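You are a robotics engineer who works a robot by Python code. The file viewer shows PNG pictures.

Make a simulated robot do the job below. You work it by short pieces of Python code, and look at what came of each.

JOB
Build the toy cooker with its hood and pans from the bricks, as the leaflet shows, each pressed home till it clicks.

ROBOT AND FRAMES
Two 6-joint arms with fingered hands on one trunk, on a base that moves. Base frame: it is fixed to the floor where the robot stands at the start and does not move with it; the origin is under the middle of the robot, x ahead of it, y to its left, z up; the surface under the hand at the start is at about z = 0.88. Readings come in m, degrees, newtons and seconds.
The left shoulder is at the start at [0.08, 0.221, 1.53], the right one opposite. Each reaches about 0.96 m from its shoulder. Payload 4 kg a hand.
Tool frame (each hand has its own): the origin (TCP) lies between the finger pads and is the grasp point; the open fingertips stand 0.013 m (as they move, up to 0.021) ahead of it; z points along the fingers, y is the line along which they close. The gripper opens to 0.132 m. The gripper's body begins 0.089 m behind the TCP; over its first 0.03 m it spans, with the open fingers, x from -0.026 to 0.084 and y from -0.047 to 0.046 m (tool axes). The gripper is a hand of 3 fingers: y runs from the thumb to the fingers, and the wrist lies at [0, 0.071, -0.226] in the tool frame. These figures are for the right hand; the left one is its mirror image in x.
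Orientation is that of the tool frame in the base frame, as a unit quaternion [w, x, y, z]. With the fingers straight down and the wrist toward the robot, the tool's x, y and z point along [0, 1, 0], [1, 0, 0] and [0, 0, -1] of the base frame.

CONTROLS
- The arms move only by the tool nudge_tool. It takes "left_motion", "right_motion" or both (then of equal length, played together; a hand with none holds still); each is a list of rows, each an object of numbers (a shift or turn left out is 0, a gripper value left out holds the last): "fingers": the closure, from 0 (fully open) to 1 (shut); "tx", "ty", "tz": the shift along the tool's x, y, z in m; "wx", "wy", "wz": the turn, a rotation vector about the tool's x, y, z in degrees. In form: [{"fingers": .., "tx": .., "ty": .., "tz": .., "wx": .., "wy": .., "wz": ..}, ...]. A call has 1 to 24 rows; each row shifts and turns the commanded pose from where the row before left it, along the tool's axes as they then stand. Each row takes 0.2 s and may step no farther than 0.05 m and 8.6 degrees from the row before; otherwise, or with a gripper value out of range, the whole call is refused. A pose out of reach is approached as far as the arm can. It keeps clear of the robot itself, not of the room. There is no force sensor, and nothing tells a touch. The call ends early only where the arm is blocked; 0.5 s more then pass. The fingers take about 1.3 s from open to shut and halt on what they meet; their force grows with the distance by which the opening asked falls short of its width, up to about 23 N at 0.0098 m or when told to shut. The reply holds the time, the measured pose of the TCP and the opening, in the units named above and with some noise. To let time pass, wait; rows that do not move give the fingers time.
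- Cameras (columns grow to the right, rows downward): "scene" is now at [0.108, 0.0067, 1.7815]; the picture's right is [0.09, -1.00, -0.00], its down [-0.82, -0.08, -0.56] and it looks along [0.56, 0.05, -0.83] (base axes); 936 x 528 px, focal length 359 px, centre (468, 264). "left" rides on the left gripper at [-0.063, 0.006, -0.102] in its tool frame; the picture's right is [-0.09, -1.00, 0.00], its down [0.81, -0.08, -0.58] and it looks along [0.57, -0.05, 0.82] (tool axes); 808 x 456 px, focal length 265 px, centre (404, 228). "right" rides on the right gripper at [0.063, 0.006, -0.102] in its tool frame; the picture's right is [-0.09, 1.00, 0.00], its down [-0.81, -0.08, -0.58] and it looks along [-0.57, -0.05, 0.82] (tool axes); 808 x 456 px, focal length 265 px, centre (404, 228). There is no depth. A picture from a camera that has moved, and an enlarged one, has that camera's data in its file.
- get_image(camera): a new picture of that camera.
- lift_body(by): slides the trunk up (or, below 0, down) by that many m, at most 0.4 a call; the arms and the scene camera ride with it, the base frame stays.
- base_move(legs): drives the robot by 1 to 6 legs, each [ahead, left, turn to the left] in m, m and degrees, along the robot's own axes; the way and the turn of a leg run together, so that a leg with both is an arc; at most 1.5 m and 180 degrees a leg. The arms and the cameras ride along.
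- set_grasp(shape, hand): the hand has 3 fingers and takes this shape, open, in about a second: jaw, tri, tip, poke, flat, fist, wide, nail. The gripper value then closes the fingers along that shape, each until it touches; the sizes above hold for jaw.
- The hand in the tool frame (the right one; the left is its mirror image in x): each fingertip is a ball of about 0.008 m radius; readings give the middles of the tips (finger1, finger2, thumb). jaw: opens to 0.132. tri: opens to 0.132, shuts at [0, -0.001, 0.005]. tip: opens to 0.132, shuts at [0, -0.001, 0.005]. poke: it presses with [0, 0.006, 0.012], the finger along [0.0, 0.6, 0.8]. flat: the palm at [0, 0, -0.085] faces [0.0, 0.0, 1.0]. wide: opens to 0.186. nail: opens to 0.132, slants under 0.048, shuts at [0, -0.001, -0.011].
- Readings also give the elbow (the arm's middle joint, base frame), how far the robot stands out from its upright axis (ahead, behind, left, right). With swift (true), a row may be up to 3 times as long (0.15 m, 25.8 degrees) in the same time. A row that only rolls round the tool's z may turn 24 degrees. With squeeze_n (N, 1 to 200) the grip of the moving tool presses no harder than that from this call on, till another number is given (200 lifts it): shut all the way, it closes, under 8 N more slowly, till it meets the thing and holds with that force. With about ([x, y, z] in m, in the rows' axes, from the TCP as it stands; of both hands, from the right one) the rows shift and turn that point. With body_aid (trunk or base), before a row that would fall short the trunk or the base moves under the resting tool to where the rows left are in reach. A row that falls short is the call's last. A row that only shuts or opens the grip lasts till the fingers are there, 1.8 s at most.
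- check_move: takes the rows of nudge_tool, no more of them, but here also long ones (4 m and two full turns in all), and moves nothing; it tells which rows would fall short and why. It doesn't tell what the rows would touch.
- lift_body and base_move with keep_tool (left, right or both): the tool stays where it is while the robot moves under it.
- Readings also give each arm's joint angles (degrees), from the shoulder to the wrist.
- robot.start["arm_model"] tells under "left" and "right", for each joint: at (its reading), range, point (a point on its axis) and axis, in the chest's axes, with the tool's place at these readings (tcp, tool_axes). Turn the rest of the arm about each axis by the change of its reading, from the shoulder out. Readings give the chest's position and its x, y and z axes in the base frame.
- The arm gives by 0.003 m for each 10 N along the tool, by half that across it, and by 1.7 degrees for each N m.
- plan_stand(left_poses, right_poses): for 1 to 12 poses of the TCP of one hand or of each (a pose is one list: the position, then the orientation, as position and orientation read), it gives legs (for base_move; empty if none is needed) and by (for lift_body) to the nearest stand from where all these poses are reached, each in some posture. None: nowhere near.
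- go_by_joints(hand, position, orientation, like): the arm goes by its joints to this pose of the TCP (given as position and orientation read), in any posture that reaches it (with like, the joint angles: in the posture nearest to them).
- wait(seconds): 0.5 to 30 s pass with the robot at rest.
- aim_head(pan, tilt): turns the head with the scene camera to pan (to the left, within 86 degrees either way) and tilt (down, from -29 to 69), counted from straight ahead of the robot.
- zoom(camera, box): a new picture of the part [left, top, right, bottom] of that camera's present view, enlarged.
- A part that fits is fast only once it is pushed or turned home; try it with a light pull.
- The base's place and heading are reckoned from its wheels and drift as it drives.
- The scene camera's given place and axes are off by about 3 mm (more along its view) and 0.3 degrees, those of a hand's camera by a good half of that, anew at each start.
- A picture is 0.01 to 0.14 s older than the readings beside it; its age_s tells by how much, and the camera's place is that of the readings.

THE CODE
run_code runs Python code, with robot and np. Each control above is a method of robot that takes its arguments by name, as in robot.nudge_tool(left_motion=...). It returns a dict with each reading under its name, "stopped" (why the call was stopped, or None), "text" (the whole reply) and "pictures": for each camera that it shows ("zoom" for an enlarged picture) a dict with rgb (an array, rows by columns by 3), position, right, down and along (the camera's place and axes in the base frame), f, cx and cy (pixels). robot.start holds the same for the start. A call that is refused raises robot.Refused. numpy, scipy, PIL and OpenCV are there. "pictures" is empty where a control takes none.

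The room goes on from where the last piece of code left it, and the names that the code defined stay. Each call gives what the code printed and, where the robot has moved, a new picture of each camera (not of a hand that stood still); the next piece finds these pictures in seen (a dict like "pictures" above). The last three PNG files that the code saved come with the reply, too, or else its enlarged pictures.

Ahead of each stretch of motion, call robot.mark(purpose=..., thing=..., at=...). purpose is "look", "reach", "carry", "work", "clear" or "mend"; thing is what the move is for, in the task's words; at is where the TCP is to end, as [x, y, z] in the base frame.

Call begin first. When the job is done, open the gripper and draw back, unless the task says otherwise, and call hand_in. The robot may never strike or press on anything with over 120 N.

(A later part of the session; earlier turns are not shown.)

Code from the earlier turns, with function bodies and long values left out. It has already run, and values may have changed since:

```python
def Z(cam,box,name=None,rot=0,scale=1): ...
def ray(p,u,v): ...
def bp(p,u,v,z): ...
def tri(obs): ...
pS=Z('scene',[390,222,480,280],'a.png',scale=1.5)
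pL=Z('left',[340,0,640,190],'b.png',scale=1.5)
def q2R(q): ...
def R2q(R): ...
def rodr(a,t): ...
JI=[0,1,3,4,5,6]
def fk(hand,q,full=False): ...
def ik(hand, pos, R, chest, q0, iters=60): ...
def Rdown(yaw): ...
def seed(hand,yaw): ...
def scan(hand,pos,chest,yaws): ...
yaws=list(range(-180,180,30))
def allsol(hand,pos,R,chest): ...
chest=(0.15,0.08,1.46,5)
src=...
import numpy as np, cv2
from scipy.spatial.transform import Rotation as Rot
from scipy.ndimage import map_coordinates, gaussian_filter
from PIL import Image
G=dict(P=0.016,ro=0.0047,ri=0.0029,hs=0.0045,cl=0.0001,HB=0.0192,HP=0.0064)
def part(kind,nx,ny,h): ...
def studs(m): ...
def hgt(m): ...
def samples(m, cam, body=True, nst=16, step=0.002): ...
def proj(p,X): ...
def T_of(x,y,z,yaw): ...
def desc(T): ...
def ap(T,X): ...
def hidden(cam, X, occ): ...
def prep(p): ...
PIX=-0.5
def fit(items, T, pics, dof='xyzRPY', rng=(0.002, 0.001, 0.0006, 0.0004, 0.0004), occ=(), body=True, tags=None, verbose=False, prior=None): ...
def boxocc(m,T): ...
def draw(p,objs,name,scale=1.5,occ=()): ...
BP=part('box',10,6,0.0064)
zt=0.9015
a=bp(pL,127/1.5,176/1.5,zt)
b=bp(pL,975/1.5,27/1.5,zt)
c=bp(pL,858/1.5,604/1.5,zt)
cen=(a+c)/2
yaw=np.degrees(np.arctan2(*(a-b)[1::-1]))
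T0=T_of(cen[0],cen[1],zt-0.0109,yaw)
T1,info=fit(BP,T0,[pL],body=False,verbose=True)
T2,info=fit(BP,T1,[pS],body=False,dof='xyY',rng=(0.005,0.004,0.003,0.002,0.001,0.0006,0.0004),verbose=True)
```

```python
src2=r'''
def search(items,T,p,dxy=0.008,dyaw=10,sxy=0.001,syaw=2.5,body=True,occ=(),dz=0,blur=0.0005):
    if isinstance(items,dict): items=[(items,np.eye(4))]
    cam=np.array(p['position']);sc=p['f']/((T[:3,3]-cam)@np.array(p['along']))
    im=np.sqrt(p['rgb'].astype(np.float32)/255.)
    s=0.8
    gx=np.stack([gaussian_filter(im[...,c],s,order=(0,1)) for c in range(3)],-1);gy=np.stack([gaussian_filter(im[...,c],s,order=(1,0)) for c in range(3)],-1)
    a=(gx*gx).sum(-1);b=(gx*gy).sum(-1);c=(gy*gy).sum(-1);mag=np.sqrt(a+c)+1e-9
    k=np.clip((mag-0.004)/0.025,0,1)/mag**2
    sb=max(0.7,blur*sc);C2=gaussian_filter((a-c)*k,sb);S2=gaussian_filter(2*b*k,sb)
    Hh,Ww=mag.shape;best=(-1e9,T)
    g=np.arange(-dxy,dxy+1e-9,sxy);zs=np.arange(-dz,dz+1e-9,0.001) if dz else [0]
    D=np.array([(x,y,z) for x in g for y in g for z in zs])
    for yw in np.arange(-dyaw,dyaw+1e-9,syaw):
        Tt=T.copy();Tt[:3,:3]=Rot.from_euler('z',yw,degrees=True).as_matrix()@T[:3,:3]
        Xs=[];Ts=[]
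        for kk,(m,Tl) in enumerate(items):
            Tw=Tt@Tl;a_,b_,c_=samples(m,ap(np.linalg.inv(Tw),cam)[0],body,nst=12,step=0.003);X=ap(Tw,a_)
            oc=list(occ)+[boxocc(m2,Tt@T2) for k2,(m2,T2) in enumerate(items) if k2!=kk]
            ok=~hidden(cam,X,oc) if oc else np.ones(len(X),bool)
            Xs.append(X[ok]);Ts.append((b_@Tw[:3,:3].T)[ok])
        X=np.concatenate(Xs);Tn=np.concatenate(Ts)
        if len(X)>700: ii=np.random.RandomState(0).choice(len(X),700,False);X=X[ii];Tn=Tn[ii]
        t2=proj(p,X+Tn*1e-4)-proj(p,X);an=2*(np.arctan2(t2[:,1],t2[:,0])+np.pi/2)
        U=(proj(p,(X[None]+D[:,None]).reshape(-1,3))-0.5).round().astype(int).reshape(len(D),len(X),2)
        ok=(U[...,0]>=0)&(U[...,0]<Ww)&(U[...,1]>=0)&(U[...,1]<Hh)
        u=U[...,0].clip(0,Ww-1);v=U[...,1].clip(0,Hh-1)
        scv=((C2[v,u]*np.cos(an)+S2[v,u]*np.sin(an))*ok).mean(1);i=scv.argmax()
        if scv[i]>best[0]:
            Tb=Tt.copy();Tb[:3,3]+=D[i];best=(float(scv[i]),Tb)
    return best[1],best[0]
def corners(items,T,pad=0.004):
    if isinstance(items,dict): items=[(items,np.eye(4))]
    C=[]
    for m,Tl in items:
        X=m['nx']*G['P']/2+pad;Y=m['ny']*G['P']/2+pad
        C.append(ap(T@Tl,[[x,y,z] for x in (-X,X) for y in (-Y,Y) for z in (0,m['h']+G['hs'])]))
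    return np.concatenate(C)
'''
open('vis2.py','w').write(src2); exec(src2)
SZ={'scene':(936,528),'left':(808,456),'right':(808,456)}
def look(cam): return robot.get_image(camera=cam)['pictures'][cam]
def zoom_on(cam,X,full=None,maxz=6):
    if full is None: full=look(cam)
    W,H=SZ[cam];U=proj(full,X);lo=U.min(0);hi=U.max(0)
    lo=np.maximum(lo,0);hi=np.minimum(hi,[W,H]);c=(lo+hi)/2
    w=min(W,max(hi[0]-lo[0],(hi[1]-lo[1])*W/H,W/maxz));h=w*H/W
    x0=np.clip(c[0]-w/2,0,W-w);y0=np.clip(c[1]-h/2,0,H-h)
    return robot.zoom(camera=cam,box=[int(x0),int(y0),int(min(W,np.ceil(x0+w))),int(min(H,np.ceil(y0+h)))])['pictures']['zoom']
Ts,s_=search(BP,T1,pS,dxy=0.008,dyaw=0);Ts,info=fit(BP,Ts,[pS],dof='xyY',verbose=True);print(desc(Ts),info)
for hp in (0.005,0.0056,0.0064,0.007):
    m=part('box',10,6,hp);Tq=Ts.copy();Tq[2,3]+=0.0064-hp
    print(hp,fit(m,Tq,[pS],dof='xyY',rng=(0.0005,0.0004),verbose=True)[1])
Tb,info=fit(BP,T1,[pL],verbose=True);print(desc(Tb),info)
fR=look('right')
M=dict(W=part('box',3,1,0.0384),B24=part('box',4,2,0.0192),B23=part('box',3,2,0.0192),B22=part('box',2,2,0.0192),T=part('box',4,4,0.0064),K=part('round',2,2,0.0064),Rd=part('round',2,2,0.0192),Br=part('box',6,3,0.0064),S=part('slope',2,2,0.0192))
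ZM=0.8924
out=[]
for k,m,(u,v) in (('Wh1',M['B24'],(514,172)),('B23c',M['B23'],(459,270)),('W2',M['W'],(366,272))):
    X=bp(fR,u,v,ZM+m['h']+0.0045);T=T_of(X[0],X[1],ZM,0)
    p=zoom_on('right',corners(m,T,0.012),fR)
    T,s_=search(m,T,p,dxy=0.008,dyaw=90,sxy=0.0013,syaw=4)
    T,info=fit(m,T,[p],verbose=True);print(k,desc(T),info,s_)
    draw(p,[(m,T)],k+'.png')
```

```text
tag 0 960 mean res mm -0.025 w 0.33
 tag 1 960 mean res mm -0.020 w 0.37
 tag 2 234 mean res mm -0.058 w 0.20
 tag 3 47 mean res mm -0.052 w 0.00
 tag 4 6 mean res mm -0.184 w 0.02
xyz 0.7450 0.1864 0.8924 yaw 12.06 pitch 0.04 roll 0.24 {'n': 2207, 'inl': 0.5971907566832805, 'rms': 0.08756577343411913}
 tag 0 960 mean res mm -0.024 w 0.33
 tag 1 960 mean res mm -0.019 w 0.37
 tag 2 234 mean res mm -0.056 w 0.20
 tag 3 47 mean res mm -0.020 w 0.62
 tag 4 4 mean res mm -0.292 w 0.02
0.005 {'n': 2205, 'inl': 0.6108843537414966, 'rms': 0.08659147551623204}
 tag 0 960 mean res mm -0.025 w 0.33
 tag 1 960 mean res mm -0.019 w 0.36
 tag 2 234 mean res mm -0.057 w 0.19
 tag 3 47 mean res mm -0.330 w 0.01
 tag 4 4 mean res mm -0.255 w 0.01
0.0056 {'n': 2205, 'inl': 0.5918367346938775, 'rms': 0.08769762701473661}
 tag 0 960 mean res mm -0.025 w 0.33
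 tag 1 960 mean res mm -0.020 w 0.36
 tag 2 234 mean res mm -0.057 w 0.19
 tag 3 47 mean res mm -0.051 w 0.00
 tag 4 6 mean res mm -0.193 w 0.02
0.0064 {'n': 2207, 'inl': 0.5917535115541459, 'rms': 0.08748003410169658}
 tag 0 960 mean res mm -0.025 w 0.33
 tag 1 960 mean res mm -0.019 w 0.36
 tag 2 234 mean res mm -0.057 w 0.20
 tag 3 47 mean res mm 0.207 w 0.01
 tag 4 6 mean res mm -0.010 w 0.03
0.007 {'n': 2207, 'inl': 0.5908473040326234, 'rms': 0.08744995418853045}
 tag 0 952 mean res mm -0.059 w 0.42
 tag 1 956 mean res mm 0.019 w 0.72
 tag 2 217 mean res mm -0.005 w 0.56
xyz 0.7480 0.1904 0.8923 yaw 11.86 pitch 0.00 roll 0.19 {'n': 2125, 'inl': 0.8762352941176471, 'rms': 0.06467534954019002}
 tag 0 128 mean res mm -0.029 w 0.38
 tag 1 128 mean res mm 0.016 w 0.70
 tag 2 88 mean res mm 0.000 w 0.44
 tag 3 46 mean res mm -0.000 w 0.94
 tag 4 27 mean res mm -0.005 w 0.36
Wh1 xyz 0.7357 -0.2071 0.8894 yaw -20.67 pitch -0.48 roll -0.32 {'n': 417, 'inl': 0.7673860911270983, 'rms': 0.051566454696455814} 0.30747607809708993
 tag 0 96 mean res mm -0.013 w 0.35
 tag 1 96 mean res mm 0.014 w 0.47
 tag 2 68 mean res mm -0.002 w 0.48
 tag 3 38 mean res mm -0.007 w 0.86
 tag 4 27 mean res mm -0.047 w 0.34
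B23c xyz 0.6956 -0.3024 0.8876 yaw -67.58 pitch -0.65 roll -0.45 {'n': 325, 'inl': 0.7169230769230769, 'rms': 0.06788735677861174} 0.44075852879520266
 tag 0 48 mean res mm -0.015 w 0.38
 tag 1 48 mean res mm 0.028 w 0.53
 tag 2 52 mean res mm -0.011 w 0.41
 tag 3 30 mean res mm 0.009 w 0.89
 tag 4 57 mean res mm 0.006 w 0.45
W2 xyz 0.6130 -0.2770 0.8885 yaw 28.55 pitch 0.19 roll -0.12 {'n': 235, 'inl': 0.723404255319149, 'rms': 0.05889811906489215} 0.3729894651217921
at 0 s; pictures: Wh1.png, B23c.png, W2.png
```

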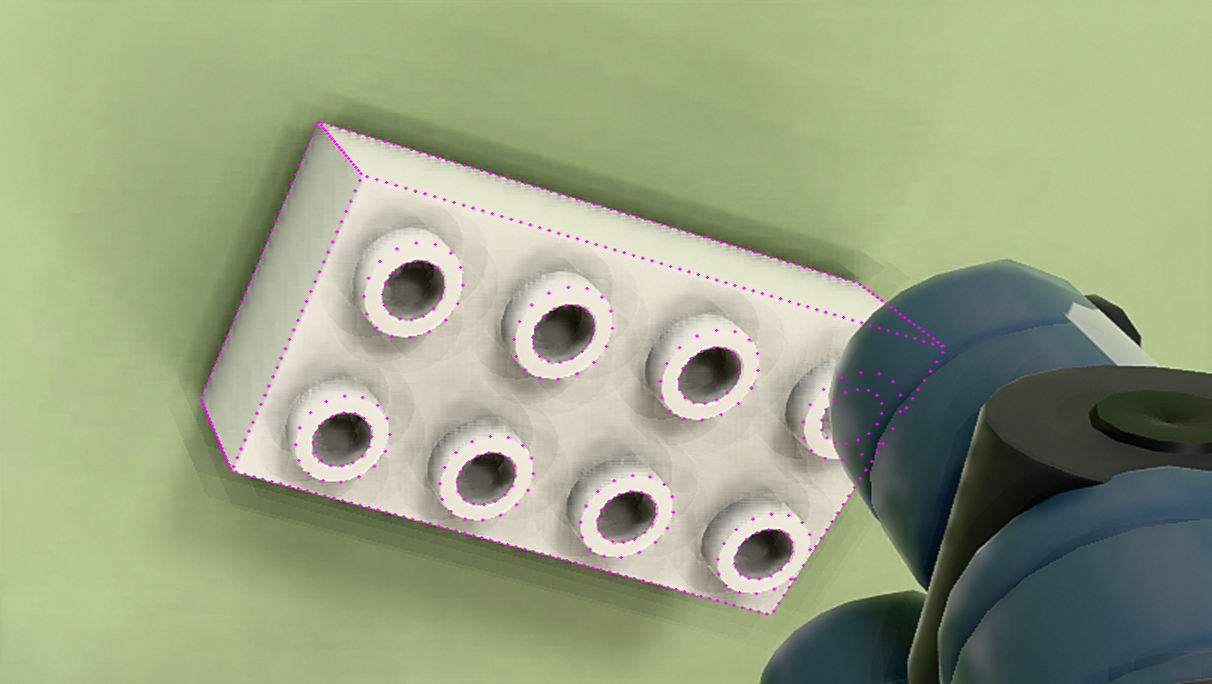

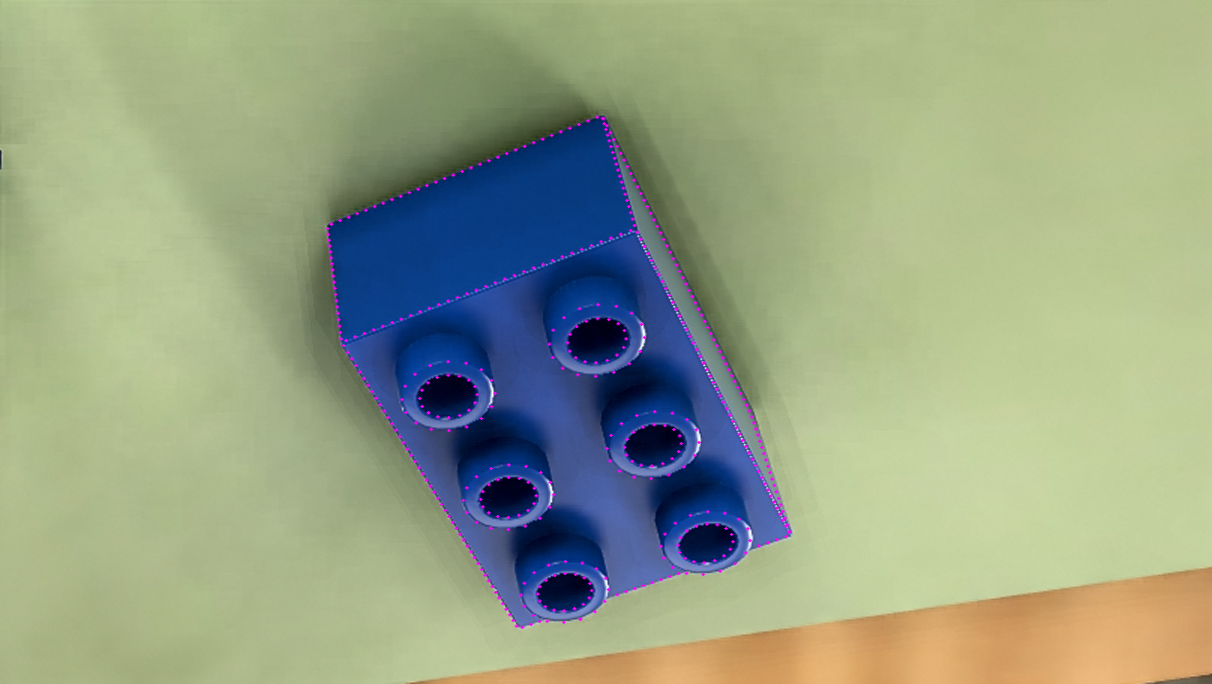

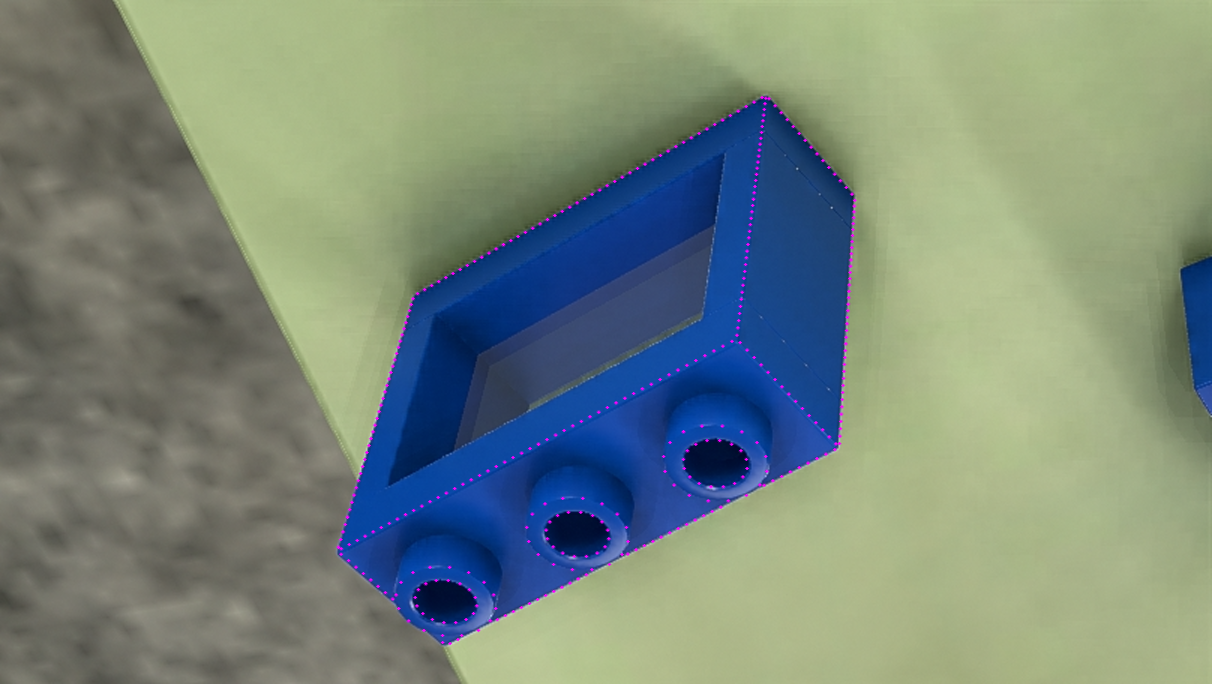

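```python
fS=look('scene');fL=look('left')
BP=part('box',10,6,0.0048)
ZM=0.8915
def survey(cam,full,k,m,u,v,dyaw=90,yaw0=0,dof='xyY',z=None,dxy=0.008,show=None):
    z=ZM if z is None else z
    X=bp(full,u,v,z+m['h']+0.003);T=T_of(X[0],X[1],z,yaw0)
    p=zoom_on(cam,corners(m,T,0.014),full)
    T,s_=search(m,T,p,dxy=dxy,dyaw=dyaw,sxy=0.0011,syaw=3.5)
    T,info=fit(m,T,[p],dof=dof,rng=(0.0012,0.0008,0.0005,0.0004,0.0004));print(k,desc(T),info,round(s_,2))
    return T,p
PS={};pp={}
for k,mk,u,v,dy in [('W1','W',463,242,90),('B24b','B24',526,230,90),('B23a','B23',496,234,90),('B23b','B23',486,256,90),('T1','T',518,253,45),('T2','T',540,296,45),('K2','K',342,238,45),('R','Rd',456,233,45),('S1','S',419,279,180),('B22','B22',420,306,45)]:
    PS[k],pp[k]=survey('scene',fS,k,M[mk],u,v,dy)
MK=dict(W1='W',W2='W',B24a='B24',B24b='B24',B23a='B23',B23b='B23',B23c='B23',B23d='B23',T1='T',T2='T',K1='K',K2='K',K3='K',R='Rd',Y='Rd',G='Rd',S1='S',S2='S',B22='B22',Wh1='B24',Wh2='B24',Br='Br')
p=Z('scene',[400,218,556,316])
draw(p,[(M[MK[k]],T) for k,T in PS.items()],'a.png',2)
PL={}
PL['K1'],p=survey('left',fL,'K1',M['K'],377,200,45,z=0.8935,dof='xyzY');draw(p,[(M['K'],PL['K1'])],'b.png')
PL['S1'],p=survey('left',fL,'S1',M['S'],645,160,180,z=0.8935,dof='xyzY');draw(p,[(M['S'],PL['S1'])],'c.png')
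```

```text
W1 xyz 0.7577 0.0829 0.8915 yaw -82.19 pitch 0.00 roll 0.00 {'n': 210, 'inl': 0.5666666666666667, 'rms': 0.07244466321443334} 0.72
B24b xyz 0.8388 -0.1108 0.8915 yaw 78.12 pitch 0.00 roll 0.00 {'n': 409, 'inl': 0.5330073349633252, 'rms': 0.08436612989330279} 0.59
B23a xyz 0.8167 -0.0190 0.8915 yaw -84.84 pitch 0.00 roll 0.00 {'n': 325, 'inl': 0.5661538461538461, 'rms': 0.07443611961253685} 0.75
B23b xyz 0.7254 0.0082 0.8915 yaw 48.86 pitch 0.00 roll 0.00 {'n': 333, 'inl': 0.5285285285285285, 'rms': 0.07606718502927776} 0.68
T1 xyz 0.7525 -0.0868 0.8915 yaw -2.66 pitch 0.00 roll 0.00 {'n': 697, 'inl': 0.6212338593974175, 'rms': 0.069026510163587} 0.64
T2 xyz 0.6134 -0.1492 0.8915 yaw -9.31 pitch 0.00 roll 0.00 {'n': 707, 'inl': 0.6605374823196606, 'rms': 0.0646882505617642} 0.62
K2 xyz 0.7608 0.4607 0.8915 yaw -32.20 pitch 0.00 roll 0.00 {'n': 191, 'inl': 0.42408376963350786, 'rms': 0.08770940048506398} 0.61
R xyz 0.8041 0.1079 0.8915 yaw -16.24 pitch 0.00 roll 0.00 {'n': 204, 'inl': 0.5441176470588235, 'rms': 0.08175057507431316} 0.7
S1 xyz 0.6328 0.1968 0.8915 yaw 12.34 pitch 0.00 roll 0.00 {'n': 195, 'inl': 0.5384615384615384, 'rms': 0.0763562177836473} 0.69
B22 xyz 0.5460 0.1807 0.8915 yaw -14.33 pitch 0.00 roll 0.00 {'n': 245, 'inl': 0.5469387755102041, 'rms': 0.06410636555409857} 0.67
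K1 xyz 0.8101 0.2928 0.8885 yaw -3.14 pitch 0.00 roll 0.00 {'n': 188, 'inl': 0.6063829787234043, 'rms': 0.07451041676951786} 0.51
S1 xyz 0.6332 0.2012 0.8890 yaw 12.03 pitch 0.00 roll 0.00 {'n': 188, 'inl': 0.7393617021276596, 'rms': 0.06335442315669544} 0.52
at 0 s; pictures: a.png, b.png, c.png
```

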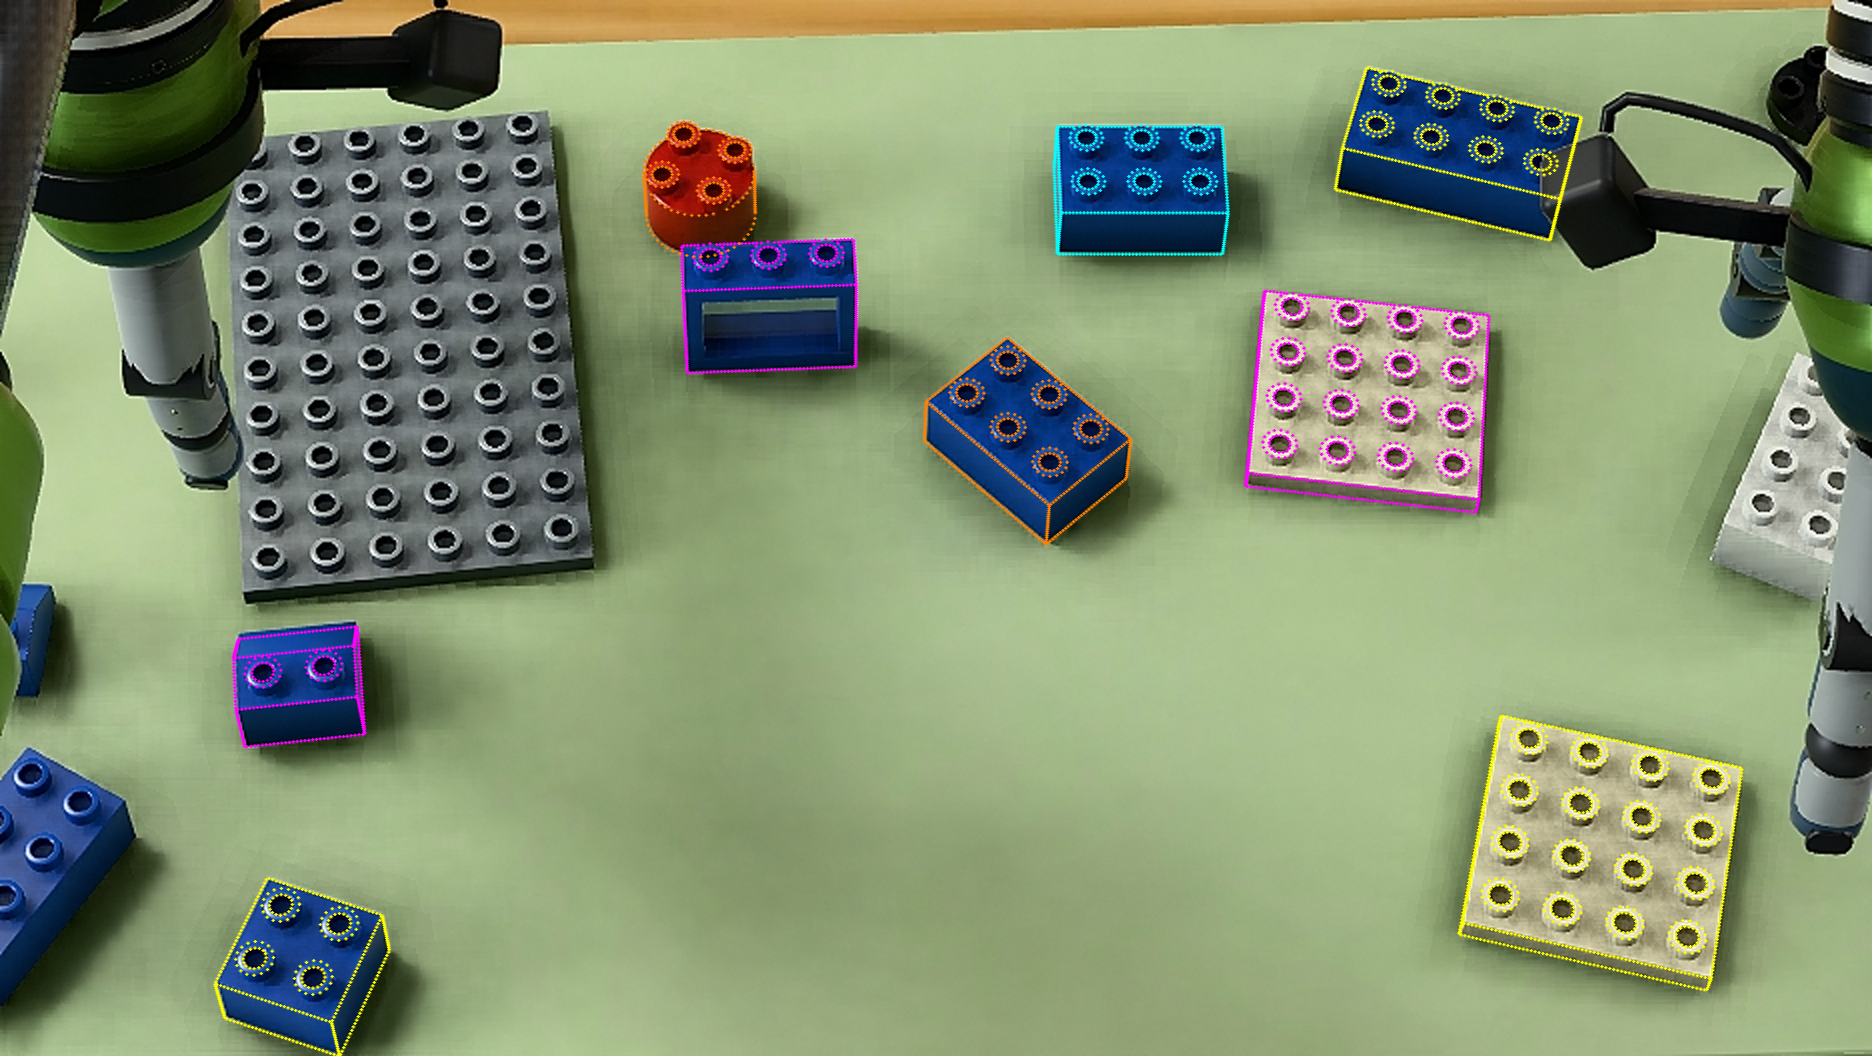

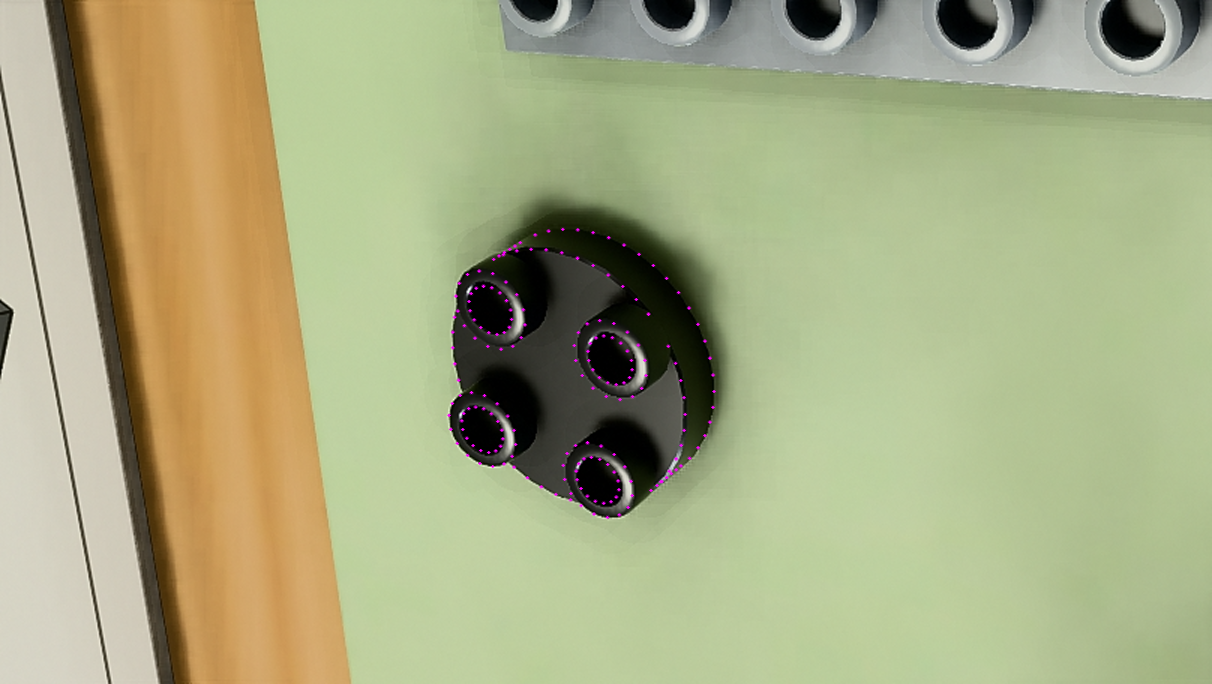

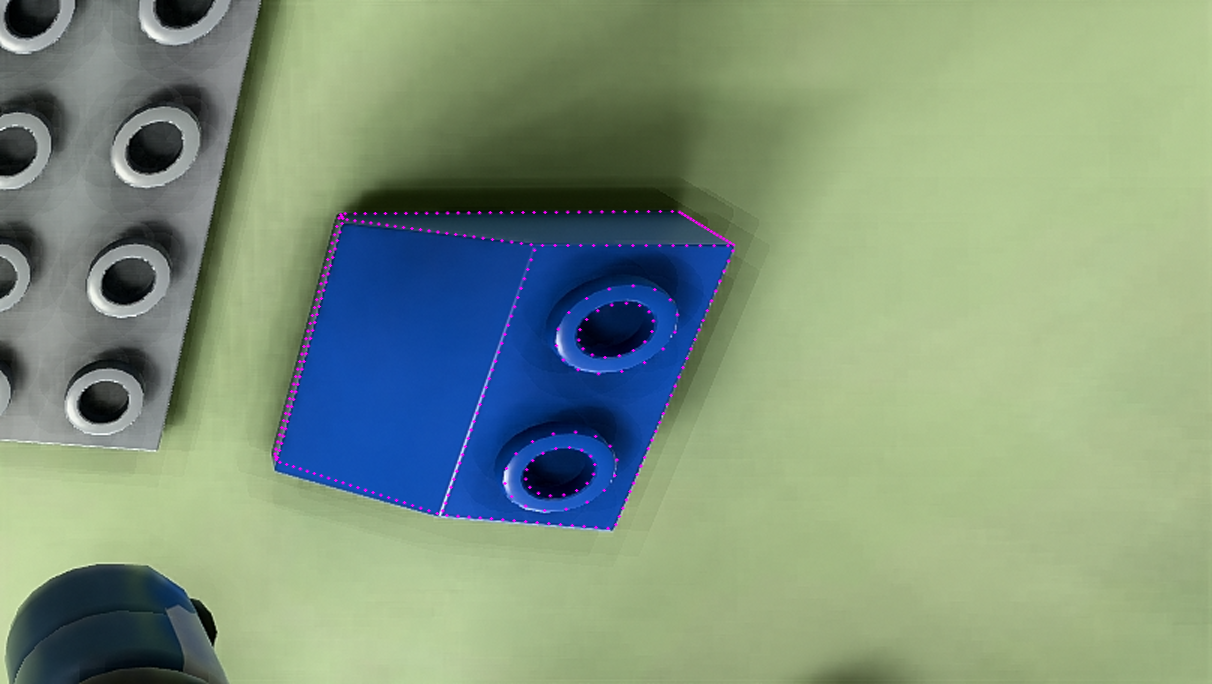

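```python
PL['B24a'],p1=survey('left',fL,'B24a',M['B24'],727,303,90,z=0.890,dof='xyzY')
print(desc(fit(M['B24'],PL['B24a'],[p1],dof='xyzY',body=False)[0]));print(desc(fit(M['B24'],PL['B24a'],[p1],verbose=True)[0]))
PL['Br'],p2=survey('left',fL,'Br',M['Br'],448,345,90,z=0.890,dof='xyzY')
print(desc(fit(M['Br'],PL['Br'],[p2],dof='xyzY',body=False)[0]));print(desc(fit(M['Br'],PL['Br'],[p2],verbose=True)[0]))
PL['G'],p3=survey('left',fL,'G',M['Rd'],451,285,45,z=0.890,dof='xyzY')
PR={}
PR['T2'],p4=survey('right',fR,'T2',M['T'],334,96,45,z=0.890,dof='xyzY')
print(desc(fit(M['T'],PR['T2'],[p4],body=False)[0]));print(desc(fit(M['T'],PR['T2'],[p4],verbose=True)[0]))
PR['K3'],p5=survey('right',fR,'K3',M['K'],703,163,45,z=0.890,dof='xyzY')
draw(p2,[(M['Br'],PL['Br'])],'a.png')
p=Z('scene',[408,258,452,282],'b.png',scale=1.5)
p=Z('left',[540,60,640,200],'c.png',scale=1.5)
```

```text
B24a xyz 0.5632 0.2656 0.8912 yaw -25.70 pitch 0.00 roll 0.00 {'n': 413, 'inl': 0.6803874092009685, 'rms': 0.07339309727764005} 0.53
xyz 0.5647 0.2644 0.8933 yaw -25.68 pitch 0.00 roll 0.00
 tag 0 128 mean res mm -0.027 w 0.50
 tag 1 128 mean res mm 0.021 w 0.50
 tag 2 84 mean res mm -0.016 w 0.60
 tag 3 46 mean res mm -0.026 w 0.85
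 tag 4 27 mean res mm 0.000 w 0.84
xyz 0.5628 0.2660 0.8910 yaw -25.64 pitch 0.81 roll 0.31
Br xyz 0.7042 0.4370 0.8936 yaw -73.15 pitch 0.00 roll 0.00 {'n': 780, 'inl': 0.5717948717948718, 'rms': 0.06971290024702473} 0.46
xyz 0.7042 0.4360 0.8943 yaw -73.09 pitch 0.00 roll 0.00
 tag 0 288 mean res mm -0.008 w 0.41
 tag 1 288 mean res mm 0.015 w 0.46
 tag 2 125 mean res mm -0.011 w 0.52
 tag 3 70 mean res mm -0.022 w 0.47
 tag 4 9 mean res mm 0.003 w 0.07
xyz 0.7045 0.4398 0.8918 yaw -72.84 pitch 0.57 roll 0.05
G xyz 0.7149 0.3445 0.8913 yaw 2.36 pitch 0.00 roll 0.00 {'n': 202, 'inl': 0.7722772277227723, 'rms': 0.06923796474787873} 0.48
T2 xyz 0.6156 -0.1486 0.8904 yaw -9.31 pitch 0.00 roll 0.00 {'n': 707, 'inl': 0.8939179632248939, 'rms': 0.05018648735843839} 0.49
xyz 0.6157 -0.1485 0.8906 yaw -9.33 pitch 0.02 roll 0.15
 tag 0 256 mean res mm -0.015 w 0.56
 tag 1 256 mean res mm 0.006 w 0.82
 tag 2 124 mean res mm -0.006 w 0.79
 tag 3 62 mean res mm -0.041 w 0.47
 tag 4 9 mean res mm 0.007 w 0.56
xyz 0.6156 -0.1486 0.8903 yaw -9.32 pitch 0.17 roll -0.13
K3 xyz 0.8786 -0.2197 0.8883 yaw -38.45 pitch 0.00 roll 0.00 {'n': 192, 'inl': 0.7447916666666666, 'rms': 0.06604905028365238} 0.41
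at 0 s; pictures: a.png, b.png, c.png
```

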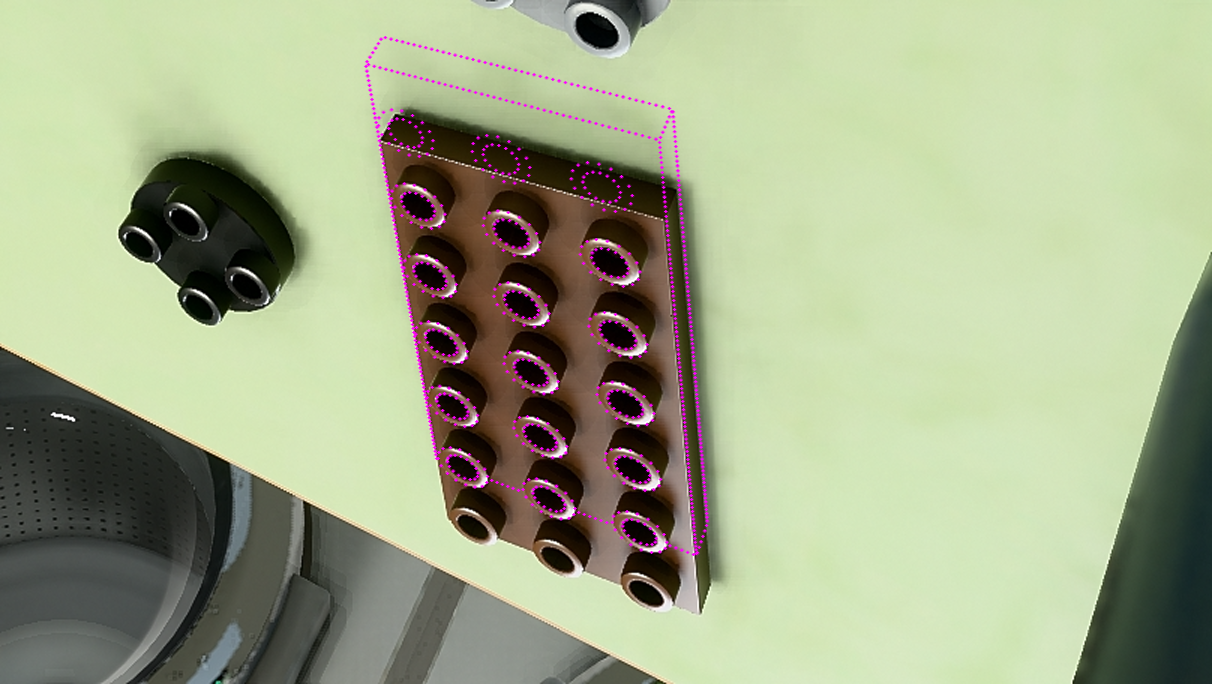

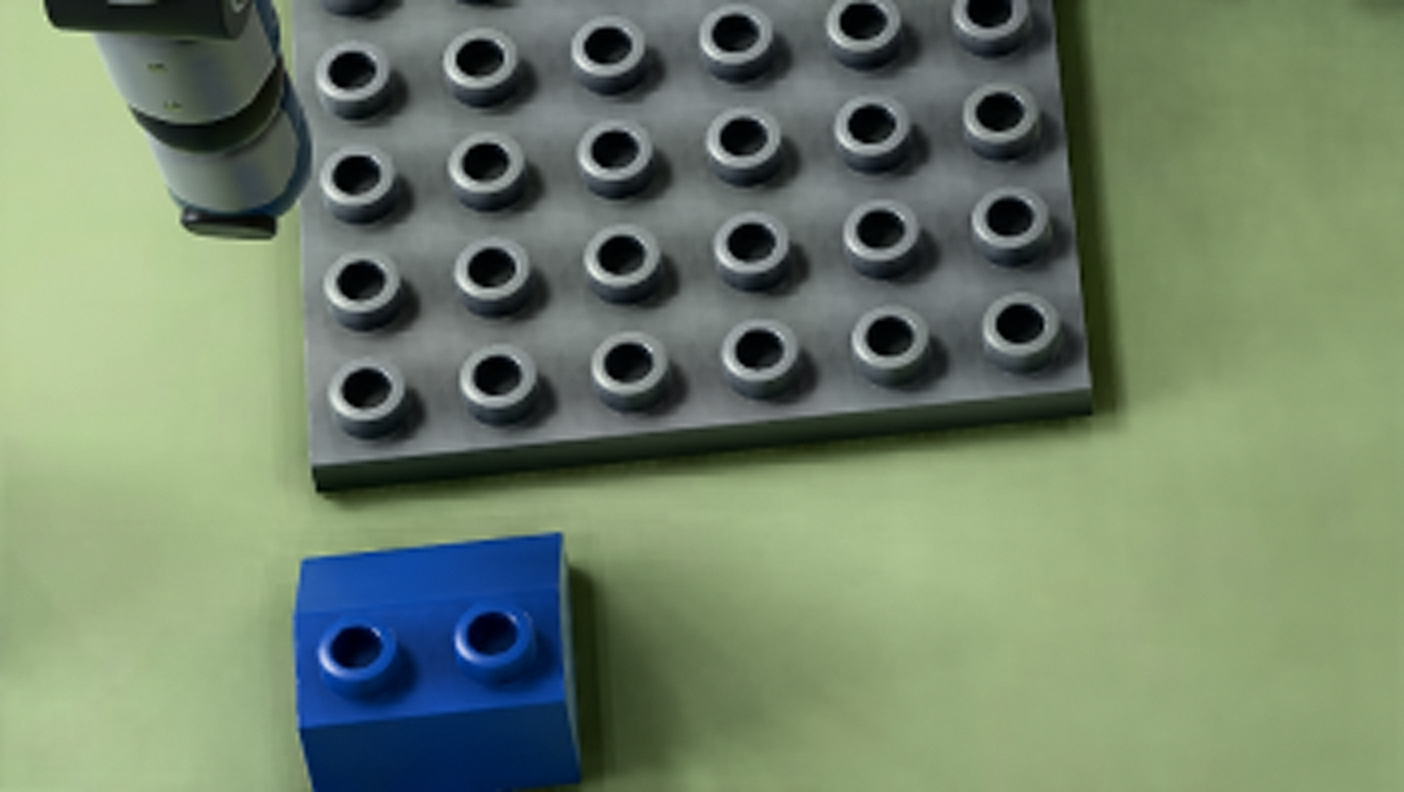

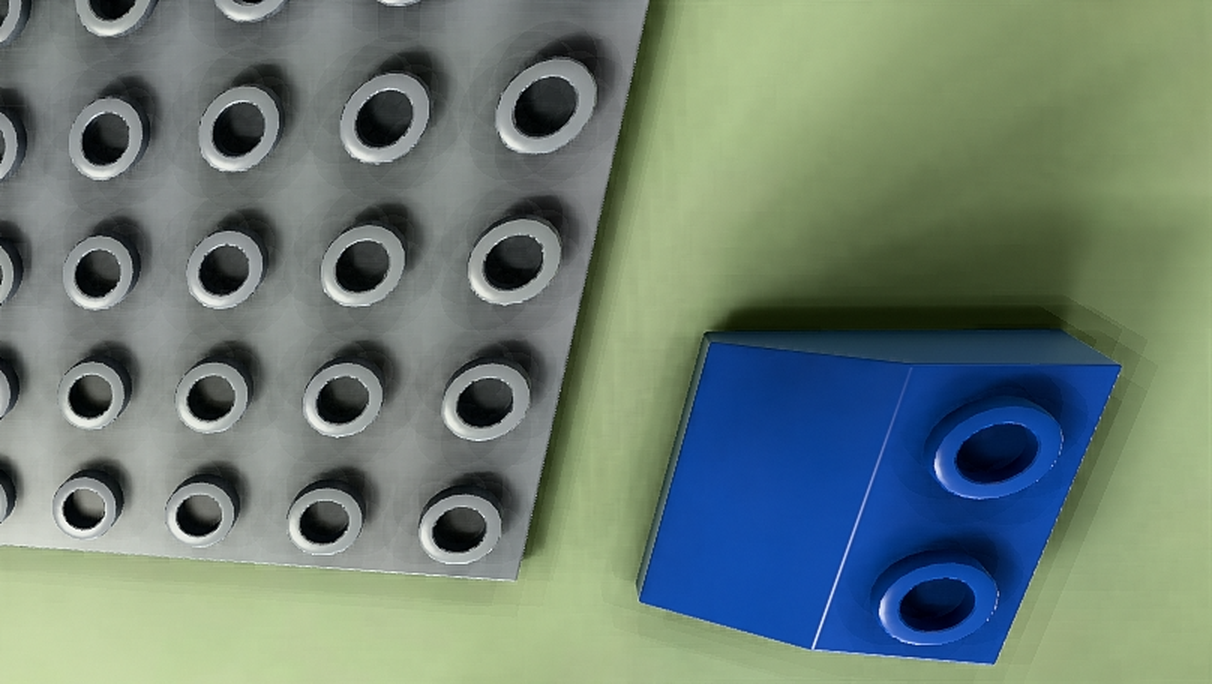

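```python
Xw=bp(fR,514,172,0.913);pw=zoom_on('right',corners(M['B24'],T_of(0.7357,-0.2071,0.8894,-20.67),0.006),fR)
sets=[(M['B24'],PL['B24a'],p1),(M['B24'],T_of(0.7357,-0.2071,0.8894,-20.67),pw),(M['T'],PR['T2'],p4),(part('box',10,6,0.0064),Tb,pL)]
def score():
    o=[]
    for m,T,p in sets:
        T,info=fit(m,T,[p],dof='xyzRPY',rng=(0.0006,0.0004,0.0004));o.append((round(info['rms'],4),round(T[2,3],4),round(info['inl'],2)))
    return o
for key,vals in (('cl',(0.0001,0.0002,0.0003,0.0004,0.0005)),('hs',(0.0042,0.0044,0.0046,0.0048)),('ro',(0.0045,0.0046,0.0047,0.0048)),('ri',(0.0028,0.0029,0.003))):
    best=None
    for v in vals:
        G[key]=v;o=score();s_=sum(x[0] for x in o);print(key,v,round(s_,4),o)
        if best is None or s_<best[0]: best=(s_,v)
    G[key]=best[1]
print(G)
```

```text
cl 0.0001 0.2243 [(0.0595, np.float64(0.891), 0.83), (0.0503, np.float64(0.8894), 0.76), (0.0499, np.float64(0.8903), 0.9), (0.0646, np.float64(0.8923), 0.88)]
cl 0.0002 0.2323 [(0.0636, np.float64(0.8917), 0.84), (0.0535, np.float64(0.8899), 0.77), (0.0488, np.float64(0.8907), 0.89), (0.0664, np.float64(0.8924), 0.88)]
cl 0.0003 0.2377 [(0.0598, np.float64(0.8927), 0.8), (0.0557, np.float64(0.8902), 0.76), (0.0559, np.float64(0.8909), 0.85), (0.0663, np.float64(0.8925), 0.85)]
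cl 0.0004 0.2398 [(0.0609, np.float64(0.8932), 0.8), (0.0518, np.float64(0.8904), 0.69), (0.06, np.float64(0.891), 0.79), (0.0671, np.float64(0.8925), 0.84)]
cl 0.0005 0.2433 [(0.0638, np.float64(0.8942), 0.79), (0.051, np.float64(0.8906), 0.69), (0.0616, np.float64(0.8912), 0.73), (0.0669, np.float64(0.8924), 0.81)]
hs 0.0042 0.2287 [(0.0586, np.float64(0.8918), 0.78), (0.0512, np.float64(0.8896), 0.76), (0.0539, np.float64(0.8906), 0.89), (0.065, np.float64(0.8926), 0.86)]
hs 0.0044 0.2235 [(0.0597, np.float64(0.8912), 0.82), (0.0489, np.float64(0.8894), 0.77), (0.0507, np.float64(0.8904), 0.89), (0.0642, np.float64(0.8924), 0.88)]
hs 0.0046 0.2275 [(0.0602, np.float64(0.8908), 0.83), (0.0522, np.float64(0.8892), 0.74), (0.0497, np.float64(0.8902), 0.9), (0.0654, np.float64(0.8922), 0.88)]
hs 0.0048 0.2331 [(0.0596, np.float64(0.8907), 0.8), (0.0556, np.float64(0.889), 0.71), (0.0511, np.float64(0.8901), 0.89), (0.0668, np.float64(0.8921), 0.88)]
ro 0.0045 0.2392 [(0.0619, np.float64(0.8911), 0.79), (0.0516, np.float64(0.8894), 0.72), (0.0591, np.float64(0.8904), 0.78), (0.0666, np.float64(0.8924), 0.88)]
ro 0.0046 0.2071 [(0.0586, np.float64(0.8913), 0.83), (0.0451, np.float64(0.8894), 0.75), (0.0515, np.float64(0.8904), 0.88), (0.0519, np.float64(0.8924), 0.9)]
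ro 0.0047 0.2235 [(0.0597, np.float64(0.8912), 0.82), (0.0489, np.float64(0.8894), 0.77), (0.0507, np.float64(0.8904), 0.89), (0.0642, np.float64(0.8924), 0.88)]
ro 0.0048 0.2505 [(0.0649, np.float64(0.8912), 0.76), (0.052, np.float64(0.8894), 0.69), (0.0596, np.float64(0.8903), 0.83), (0.074, np.float64(0.8924), 0.74)]
ri 0.0028 0.2515 [(0.0618, np.float64(0.8911), 0.76), (0.0605, np.float64(0.8894), 0.7), (0.0631, np.float64(0.8903), 0.82), (0.0661, np.float64(0.8923), 0.81)]
ri 0.0029 0.2071 [(0.0586, np.float64(0.8913), 0.83), (0.0451, np.float64(0.8894), 0.75), (0.0515, np.float64(0.8904), 0.88), (0.0519, np.float64(0.8924), 0.9)]
ri 0.003 0.2365 [(0.0593, np.float64(0.8913), 0.85), (0.0528, np.float64(0.8894), 0.76), (0.0653, np.float64(0.8902), 0.85), (0.0591, np.float64(0.8924), 0.91)]
{'P': 0.016, 'ro': 0.0046, 'ri': 0.0029, 'hs': 0.0044, 'cl': 0.0001, 'HB': 0.0192, 'HP': 0.0064}
at 0 s; pictures: 046_zoom.png
```

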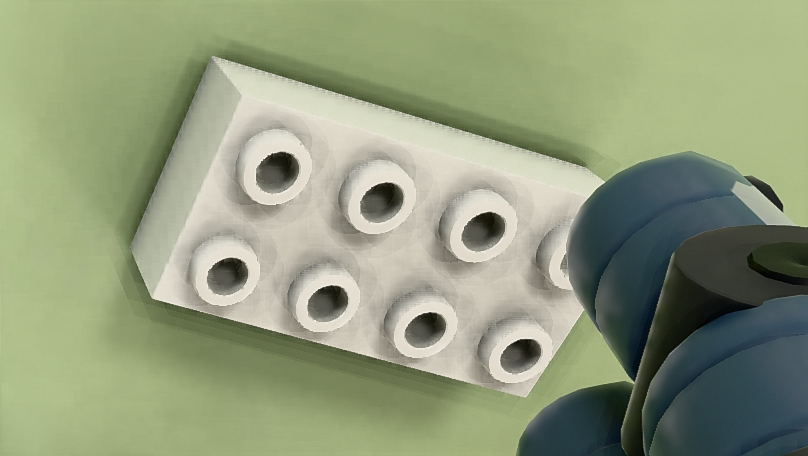

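```python
G.update(cl=0.00015,ro=0.00463,hs=0.00445,hl=0.0055)
BP=part('box',10,6,0.0056)
def shoulder(hand,chest):
    return np.array(chest[:3])+rodr([0,0,1],np.radians(chest[3]))@np.array([0.074,0.221 if hand=='left' else -0.221,0])
def solve(hand,pos,yaw,chest,R=None):
    s=shoulder(hand,chest);rho=np.degrees(np.arctan2(pos[1]-s[1],pos[0]-s[0]));rel=(yaw-rho+180)%360-180
    q1=(rho-chest[3])*(1 if hand=='left' else -1)
    q0=[q1,25,70,(-1 if hand=='right' else 1)*np.sign(rel)*30,-85,(-1 if hand=='right' else 1)*rel]
    q,e,m=ik(hand,pos,Rdown(yaw) if R is None else R,chest,q0,25)
    m=m.copy();m[2]=(q[2]-15)*0.7
    return q,(m.min() if e<2e-4 else -e*1000)
req=[('left','W1',(0.758,0.083,0.925),-172),('left','plA',(0.70,0.155,0.95),-78),('left','plAf',(0.79,0.175,0.99),-78),('left','B24a',(0.563,0.265,0.91),154),('left','plB',(0.745,0.19,1.05),102),('left','B23a',(0.817,-0.019,0.91),-175),('left','B23d',(0.58,0.43,0.91),-100),('left','K1',(0.81,0.29,0.9),87),('left','S1',(0.633,0.2,0.91),102),
('right','W2',(0.613,-0.277,0.925),118.5),('right','plB',(0.79,0.175,0.98),102),('right','plBn',(0.70,0.16,0.98),102),('right','plA',(0.79,0.21,0.91),-78),('right','plAn',(0.70,0.19,1.0),-78),('right','B24b',(0.839,-0.11,0.91),78),('right','B23b',(0.725,0.008,0.91),-41),('right','B23c',(0.696,-0.302,0.91),-157.6),('right','T2',(0.615,-0.149,0.9),-99),('right','K3',(0.879,-0.22,0.9),-128),('right','Wh1',(0.736,-0.207,0.91),-110.7)]
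res=[]
for x in (0.10,0.13,0.16):
  for y in (0.04,0.08,0.12):
    for h in (0,7,14):
      for z in (1.42,1.47,1.52):
        ch=(x,y,z,h);ms=[solve(hd,pos,yw,ch)[1] for hd,n,pos,yw in req]
        res.append((sum(min(m,6) for m in ms),ch,ms))
res.sort(key=lambda r:-r[0])
print([r[1] for r in req])
for r in res[:10]: print(round(r[0]),r[1],np.round(r[2]).astype(int).tolist())
```

```text
['W1', 'plA', 'plAf', 'B24a', 'plB', 'B23a', 'B23d', 'K1', 'S1', 'W2', 'plB', 'plBn', 'plA', 'plAn', 'B24b', 'B23b', 'B23c', 'T2', 'K3', 'Wh1']
63 (0.16, 0.04, 1.47, 7) [25, -18, 3, 25, 12, 18, 30, 15, 23, 34, 11, -16, 12, 23, 14, -2, 39, 17, 26, 22]
40 (0.16, 0.08, 1.47, 0) [30, -38, -9, 19, 13, 20, 27, 22, 26, 36, 8, -3, 4, 22, 11, -4, 41, 14, 14, 22]
37 (0.16, 0.08, 1.47, 7) [30, -24, 2, 17, 15, 6, 26, 17, 27, 37, 9, -19, 20, 20, 15, -18, 39, 13, 23, 20]
32 (0.16, 0.12, 1.52, 7) [29, 2, 9, 11, 23, -52, 29, -5, 37, 36, 14, 3, 15, 22, 13, 1, 44, 15, -1, 24]
29 (0.16, 0.04, 1.52, 7) [29, 3, 10, 29, 18, -7, 37, -12, 30, 41, -19, 4, -23, 30, 4, 7, 43, 23, 15, 29]
22 (0.16, 0.04, 1.52, 14) [30, 6, 7, 27, 20, -39, 36, -40, 31, 43, 14, 0, 11, 28, 19, 4, 46, 21, 23, 26]
20 (0.13, 0.04, 1.47, 7) [25, -2, 8, 24, 14, -3, 30, -12, 24, 34, -20, 1, -21, 25, 4, 2, 38, 17, 15, 24]
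19 (0.16, 0.12, 1.47, 0) [34, -43, -11, 10, 15, 10, 23, 24, 29, 35, 12, -4, 15, 18, 14, -19, 39, 11, 8, 20]
9 (0.13, 0.04, 1.42, 7) [22, -34, 1, 21, 9, 17, 23, 13, 18, 27, 6, -28, 10, 19, 12, -26, 34, 11, 25, 18]
7 (0.16, 0.04, 1.47, 14) [26, -4, 8, 24, 14, -3, 29, -31, 24, 36, 6, -32, 23, 22, 11, -15, 39, 15, 31, 20]
at 0 s; pictures: none, as the robot has not moved
```

```python
for i in range(4):
    r=robot.get_image(camera='left');p=r['pictures']['left']
    print([k for k in r.keys()] if i==0 else '',r.get('left_position'),r.get('left_orientation'),p['position'],p['along'],r.get('clock'))
print(r['text'])
src3=r'''
from scipy.interpolate import PchipInterpolator
ST={}
def upd(r):
    for k,v in r.items():
        if k not in('pictures','text'): ST[k]=v
    return r
def meas(hand,r=None):
    r=ST if r is None else r
    T=np.eye(4);T[:3,:3]=q2R(np.array(r[hand+'_orientation'])/np.linalg.norm(r[hand+'_orientation']));T[:3,3]=r[hand+'_position'];return T
def chest_now():
    c=ST['chest position'];a=ST['chest axes'][0];return (c[0],c[1],c[2],np.degrees(np.arctan2(a[1],a[0])))
def V2T(v):
    T=np.eye(4);T[:3,:3]=Rot.from_rotvec([v[4],v[5],0],degrees=True).as_matrix()@Rdown(v[3]);T[:3,3]=v[:3];return T
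def T2V(T,near=None):
    z=T[:3,2];ax=np.cross([0,0,-1.],z);s=np.linalg.norm(ax);rv=ax/s*np.arctan2(s,-z[2]) if s>1e-9 else np.zeros(3)
    y=Rot.from_rotvec(-rv).as_matrix()@T[:3,1];yaw=np.degrees(np.arctan2(y[1],y[0]))
    if near is not None: yaw=near+(yaw-near+180)%360-180
    return np.r_[T[:3,3],yaw,np.degrees(rv[:2])]
def path(V,vmax=0.04,wmax=8.2,n=None,ramp=2.0):
    V=np.array([np.r_[v,np.zeros(6-len(v))] for v in V],float)
    d=np.maximum(np.linalg.norm(np.diff(V[:,:3],axis=0),axis=1)/vmax,np.linalg.norm(np.diff(V[:,3:],axis=0),axis=1)/wmax)
    k=np.r_[0,np.cumsum(np.maximum(d,1e-3)**0.8)];f=PchipInterpolator(k,V,axis=0)
    s=np.linspace(0,k[-1],400);D=f(s);Rs=Rot.from_rotvec(np.c_[D[:,4:6],np.zeros(len(D))],degrees=True)*Rot.from_euler('z',D[:,3:4],degrees=True)
    da=np.degrees((Rs[1:]*Rs[:-1].inv()).magnitude());dp=np.linalg.norm(np.diff(D[:,:3],axis=0),axis=1)
    c=np.r_[0,np.cumsum(np.maximum(dp/vmax,da/wmax)+1e-9)];L=c[-1]
    if n is None: n=int(np.ceil(L+(ramp-1 if L>1.5 else 0)));n=max(n,1)
    w=np.minimum(1,np.minimum(np.arange(1,n+1),np.arange(n,0,-1))/ramp)
    while L*w.max()/w.sum()>1.04 and w.min()<1: w=np.minimum(1,w*1.1)
    u=np.cumsum(w)/w.sum()*L
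    return [V2T(v) for v in f(np.interp(u,c,s))]
def rows_of(T0,Ts,fing=None):
    rows=[];P=T0
    for i,T in enumerate(Ts):
        D=np.linalg.inv(P)@T;w=Rot.from_matrix(D[:3,:3]).as_rotvec(degrees=True)
        row=dict(tx=D[0,3],ty=D[1,3],tz=D[2,3],wx=w[0],wy=w[1],wz=w[2]);row={k:round(float(v),6) for k,v in row.items()}
        if fing is not None and fing[i] is not None: row['fingers']=round(float(fing[i]),4)
        rows.append(row);P=T
    return rows
def sim(hand,Ts,chest=None,q=None,show=True):
    chest=chest_now() if chest is None else chest
    q=np.array(ST[hand+'_joint angles'])[JI] if q is None else q
    out=[];Q=[]
    for T in Ts:
        q,e,m=ik(hand,T[:3,3],T[:3,:3],chest,q,30);out.append(int(m.min()) if e<3e-4 else -int(e*1000)-1);Q.append(q)
    if show: print(hand,len(Ts),'margins',out,'end q',np.round(q).astype(int))
    return out,Q
def clo(w): return float(np.clip(1-w/0.132,0,1))
'''
open('mot.py','w').write(src3);exec(src3)
upd(robot.start);CMD={h:meas(h) for h in('left','right')}
for h in CMD: print(T2V(CMD[h]).round(3))
FS=(0.16,0.09,1.53,7)
for hd,n,pos,yw in req: print(hd,n,[int(solve(hd,pos,yw,(FS[0],FS[1],z,FS[3]))[1]) for z in (1.47,1.50,1.53,1.56)])
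```

```text
['stopped', 'text', 'taken', 'pictures'] None None [0.6849 0.1585 1.0924] [ 0.3451  0.5725 -0.7437] None
 None None [0.6849 0.1585 1.0924] [ 0.3451  0.5725 -0.7437] None
 None None [0.6849 0.1585 1.0924] [ 0.3451  0.5725 -0.7437] None
 None None [0.6849 0.1585 1.0924] [ 0.3451  0.5725 -0.7437] None
taken
[ 7.2700e-01  2.2100e-01  1.0000e+00 -8.4000e-02 -2.1000e-02 -2.8485e+01]
[ 0.658 -0.186  0.985 -0.081  0.081  0.243]
left W1 [31, 33, 31, 25]
left plA [-25, -3, 3, 8]
left plAf [2, 6, 12, -1]
left B24a [15, 16, 18, 20]
left plB [15, 18, 22, 26]
left B23a [-1, -25, -43, -61]
left B23d [25, 29, 33, 37]
left K1 [17, 8, -12, -34]
left S1 [27, 31, 35, 39]
right W2 [36, 38, 41, 43]
right plB [7, 12, 12, -2]
right plBn [-19, 0, 3, 8]
right plA [21, 14, 0, -25]
right plAn [18, 22, 26, 30]
right B24b [15, 16, 6, -20]
right B23b [-22, 0, 4, 10]
right B23c [38, 42, 46, 45]
right T2 [11, 15, 19, 23]
right K3 [22, 15, 1, -25]
right Wh1 [19, 22, 26, 30]
at 0 s; pictures: none, as the robot has not moved
```

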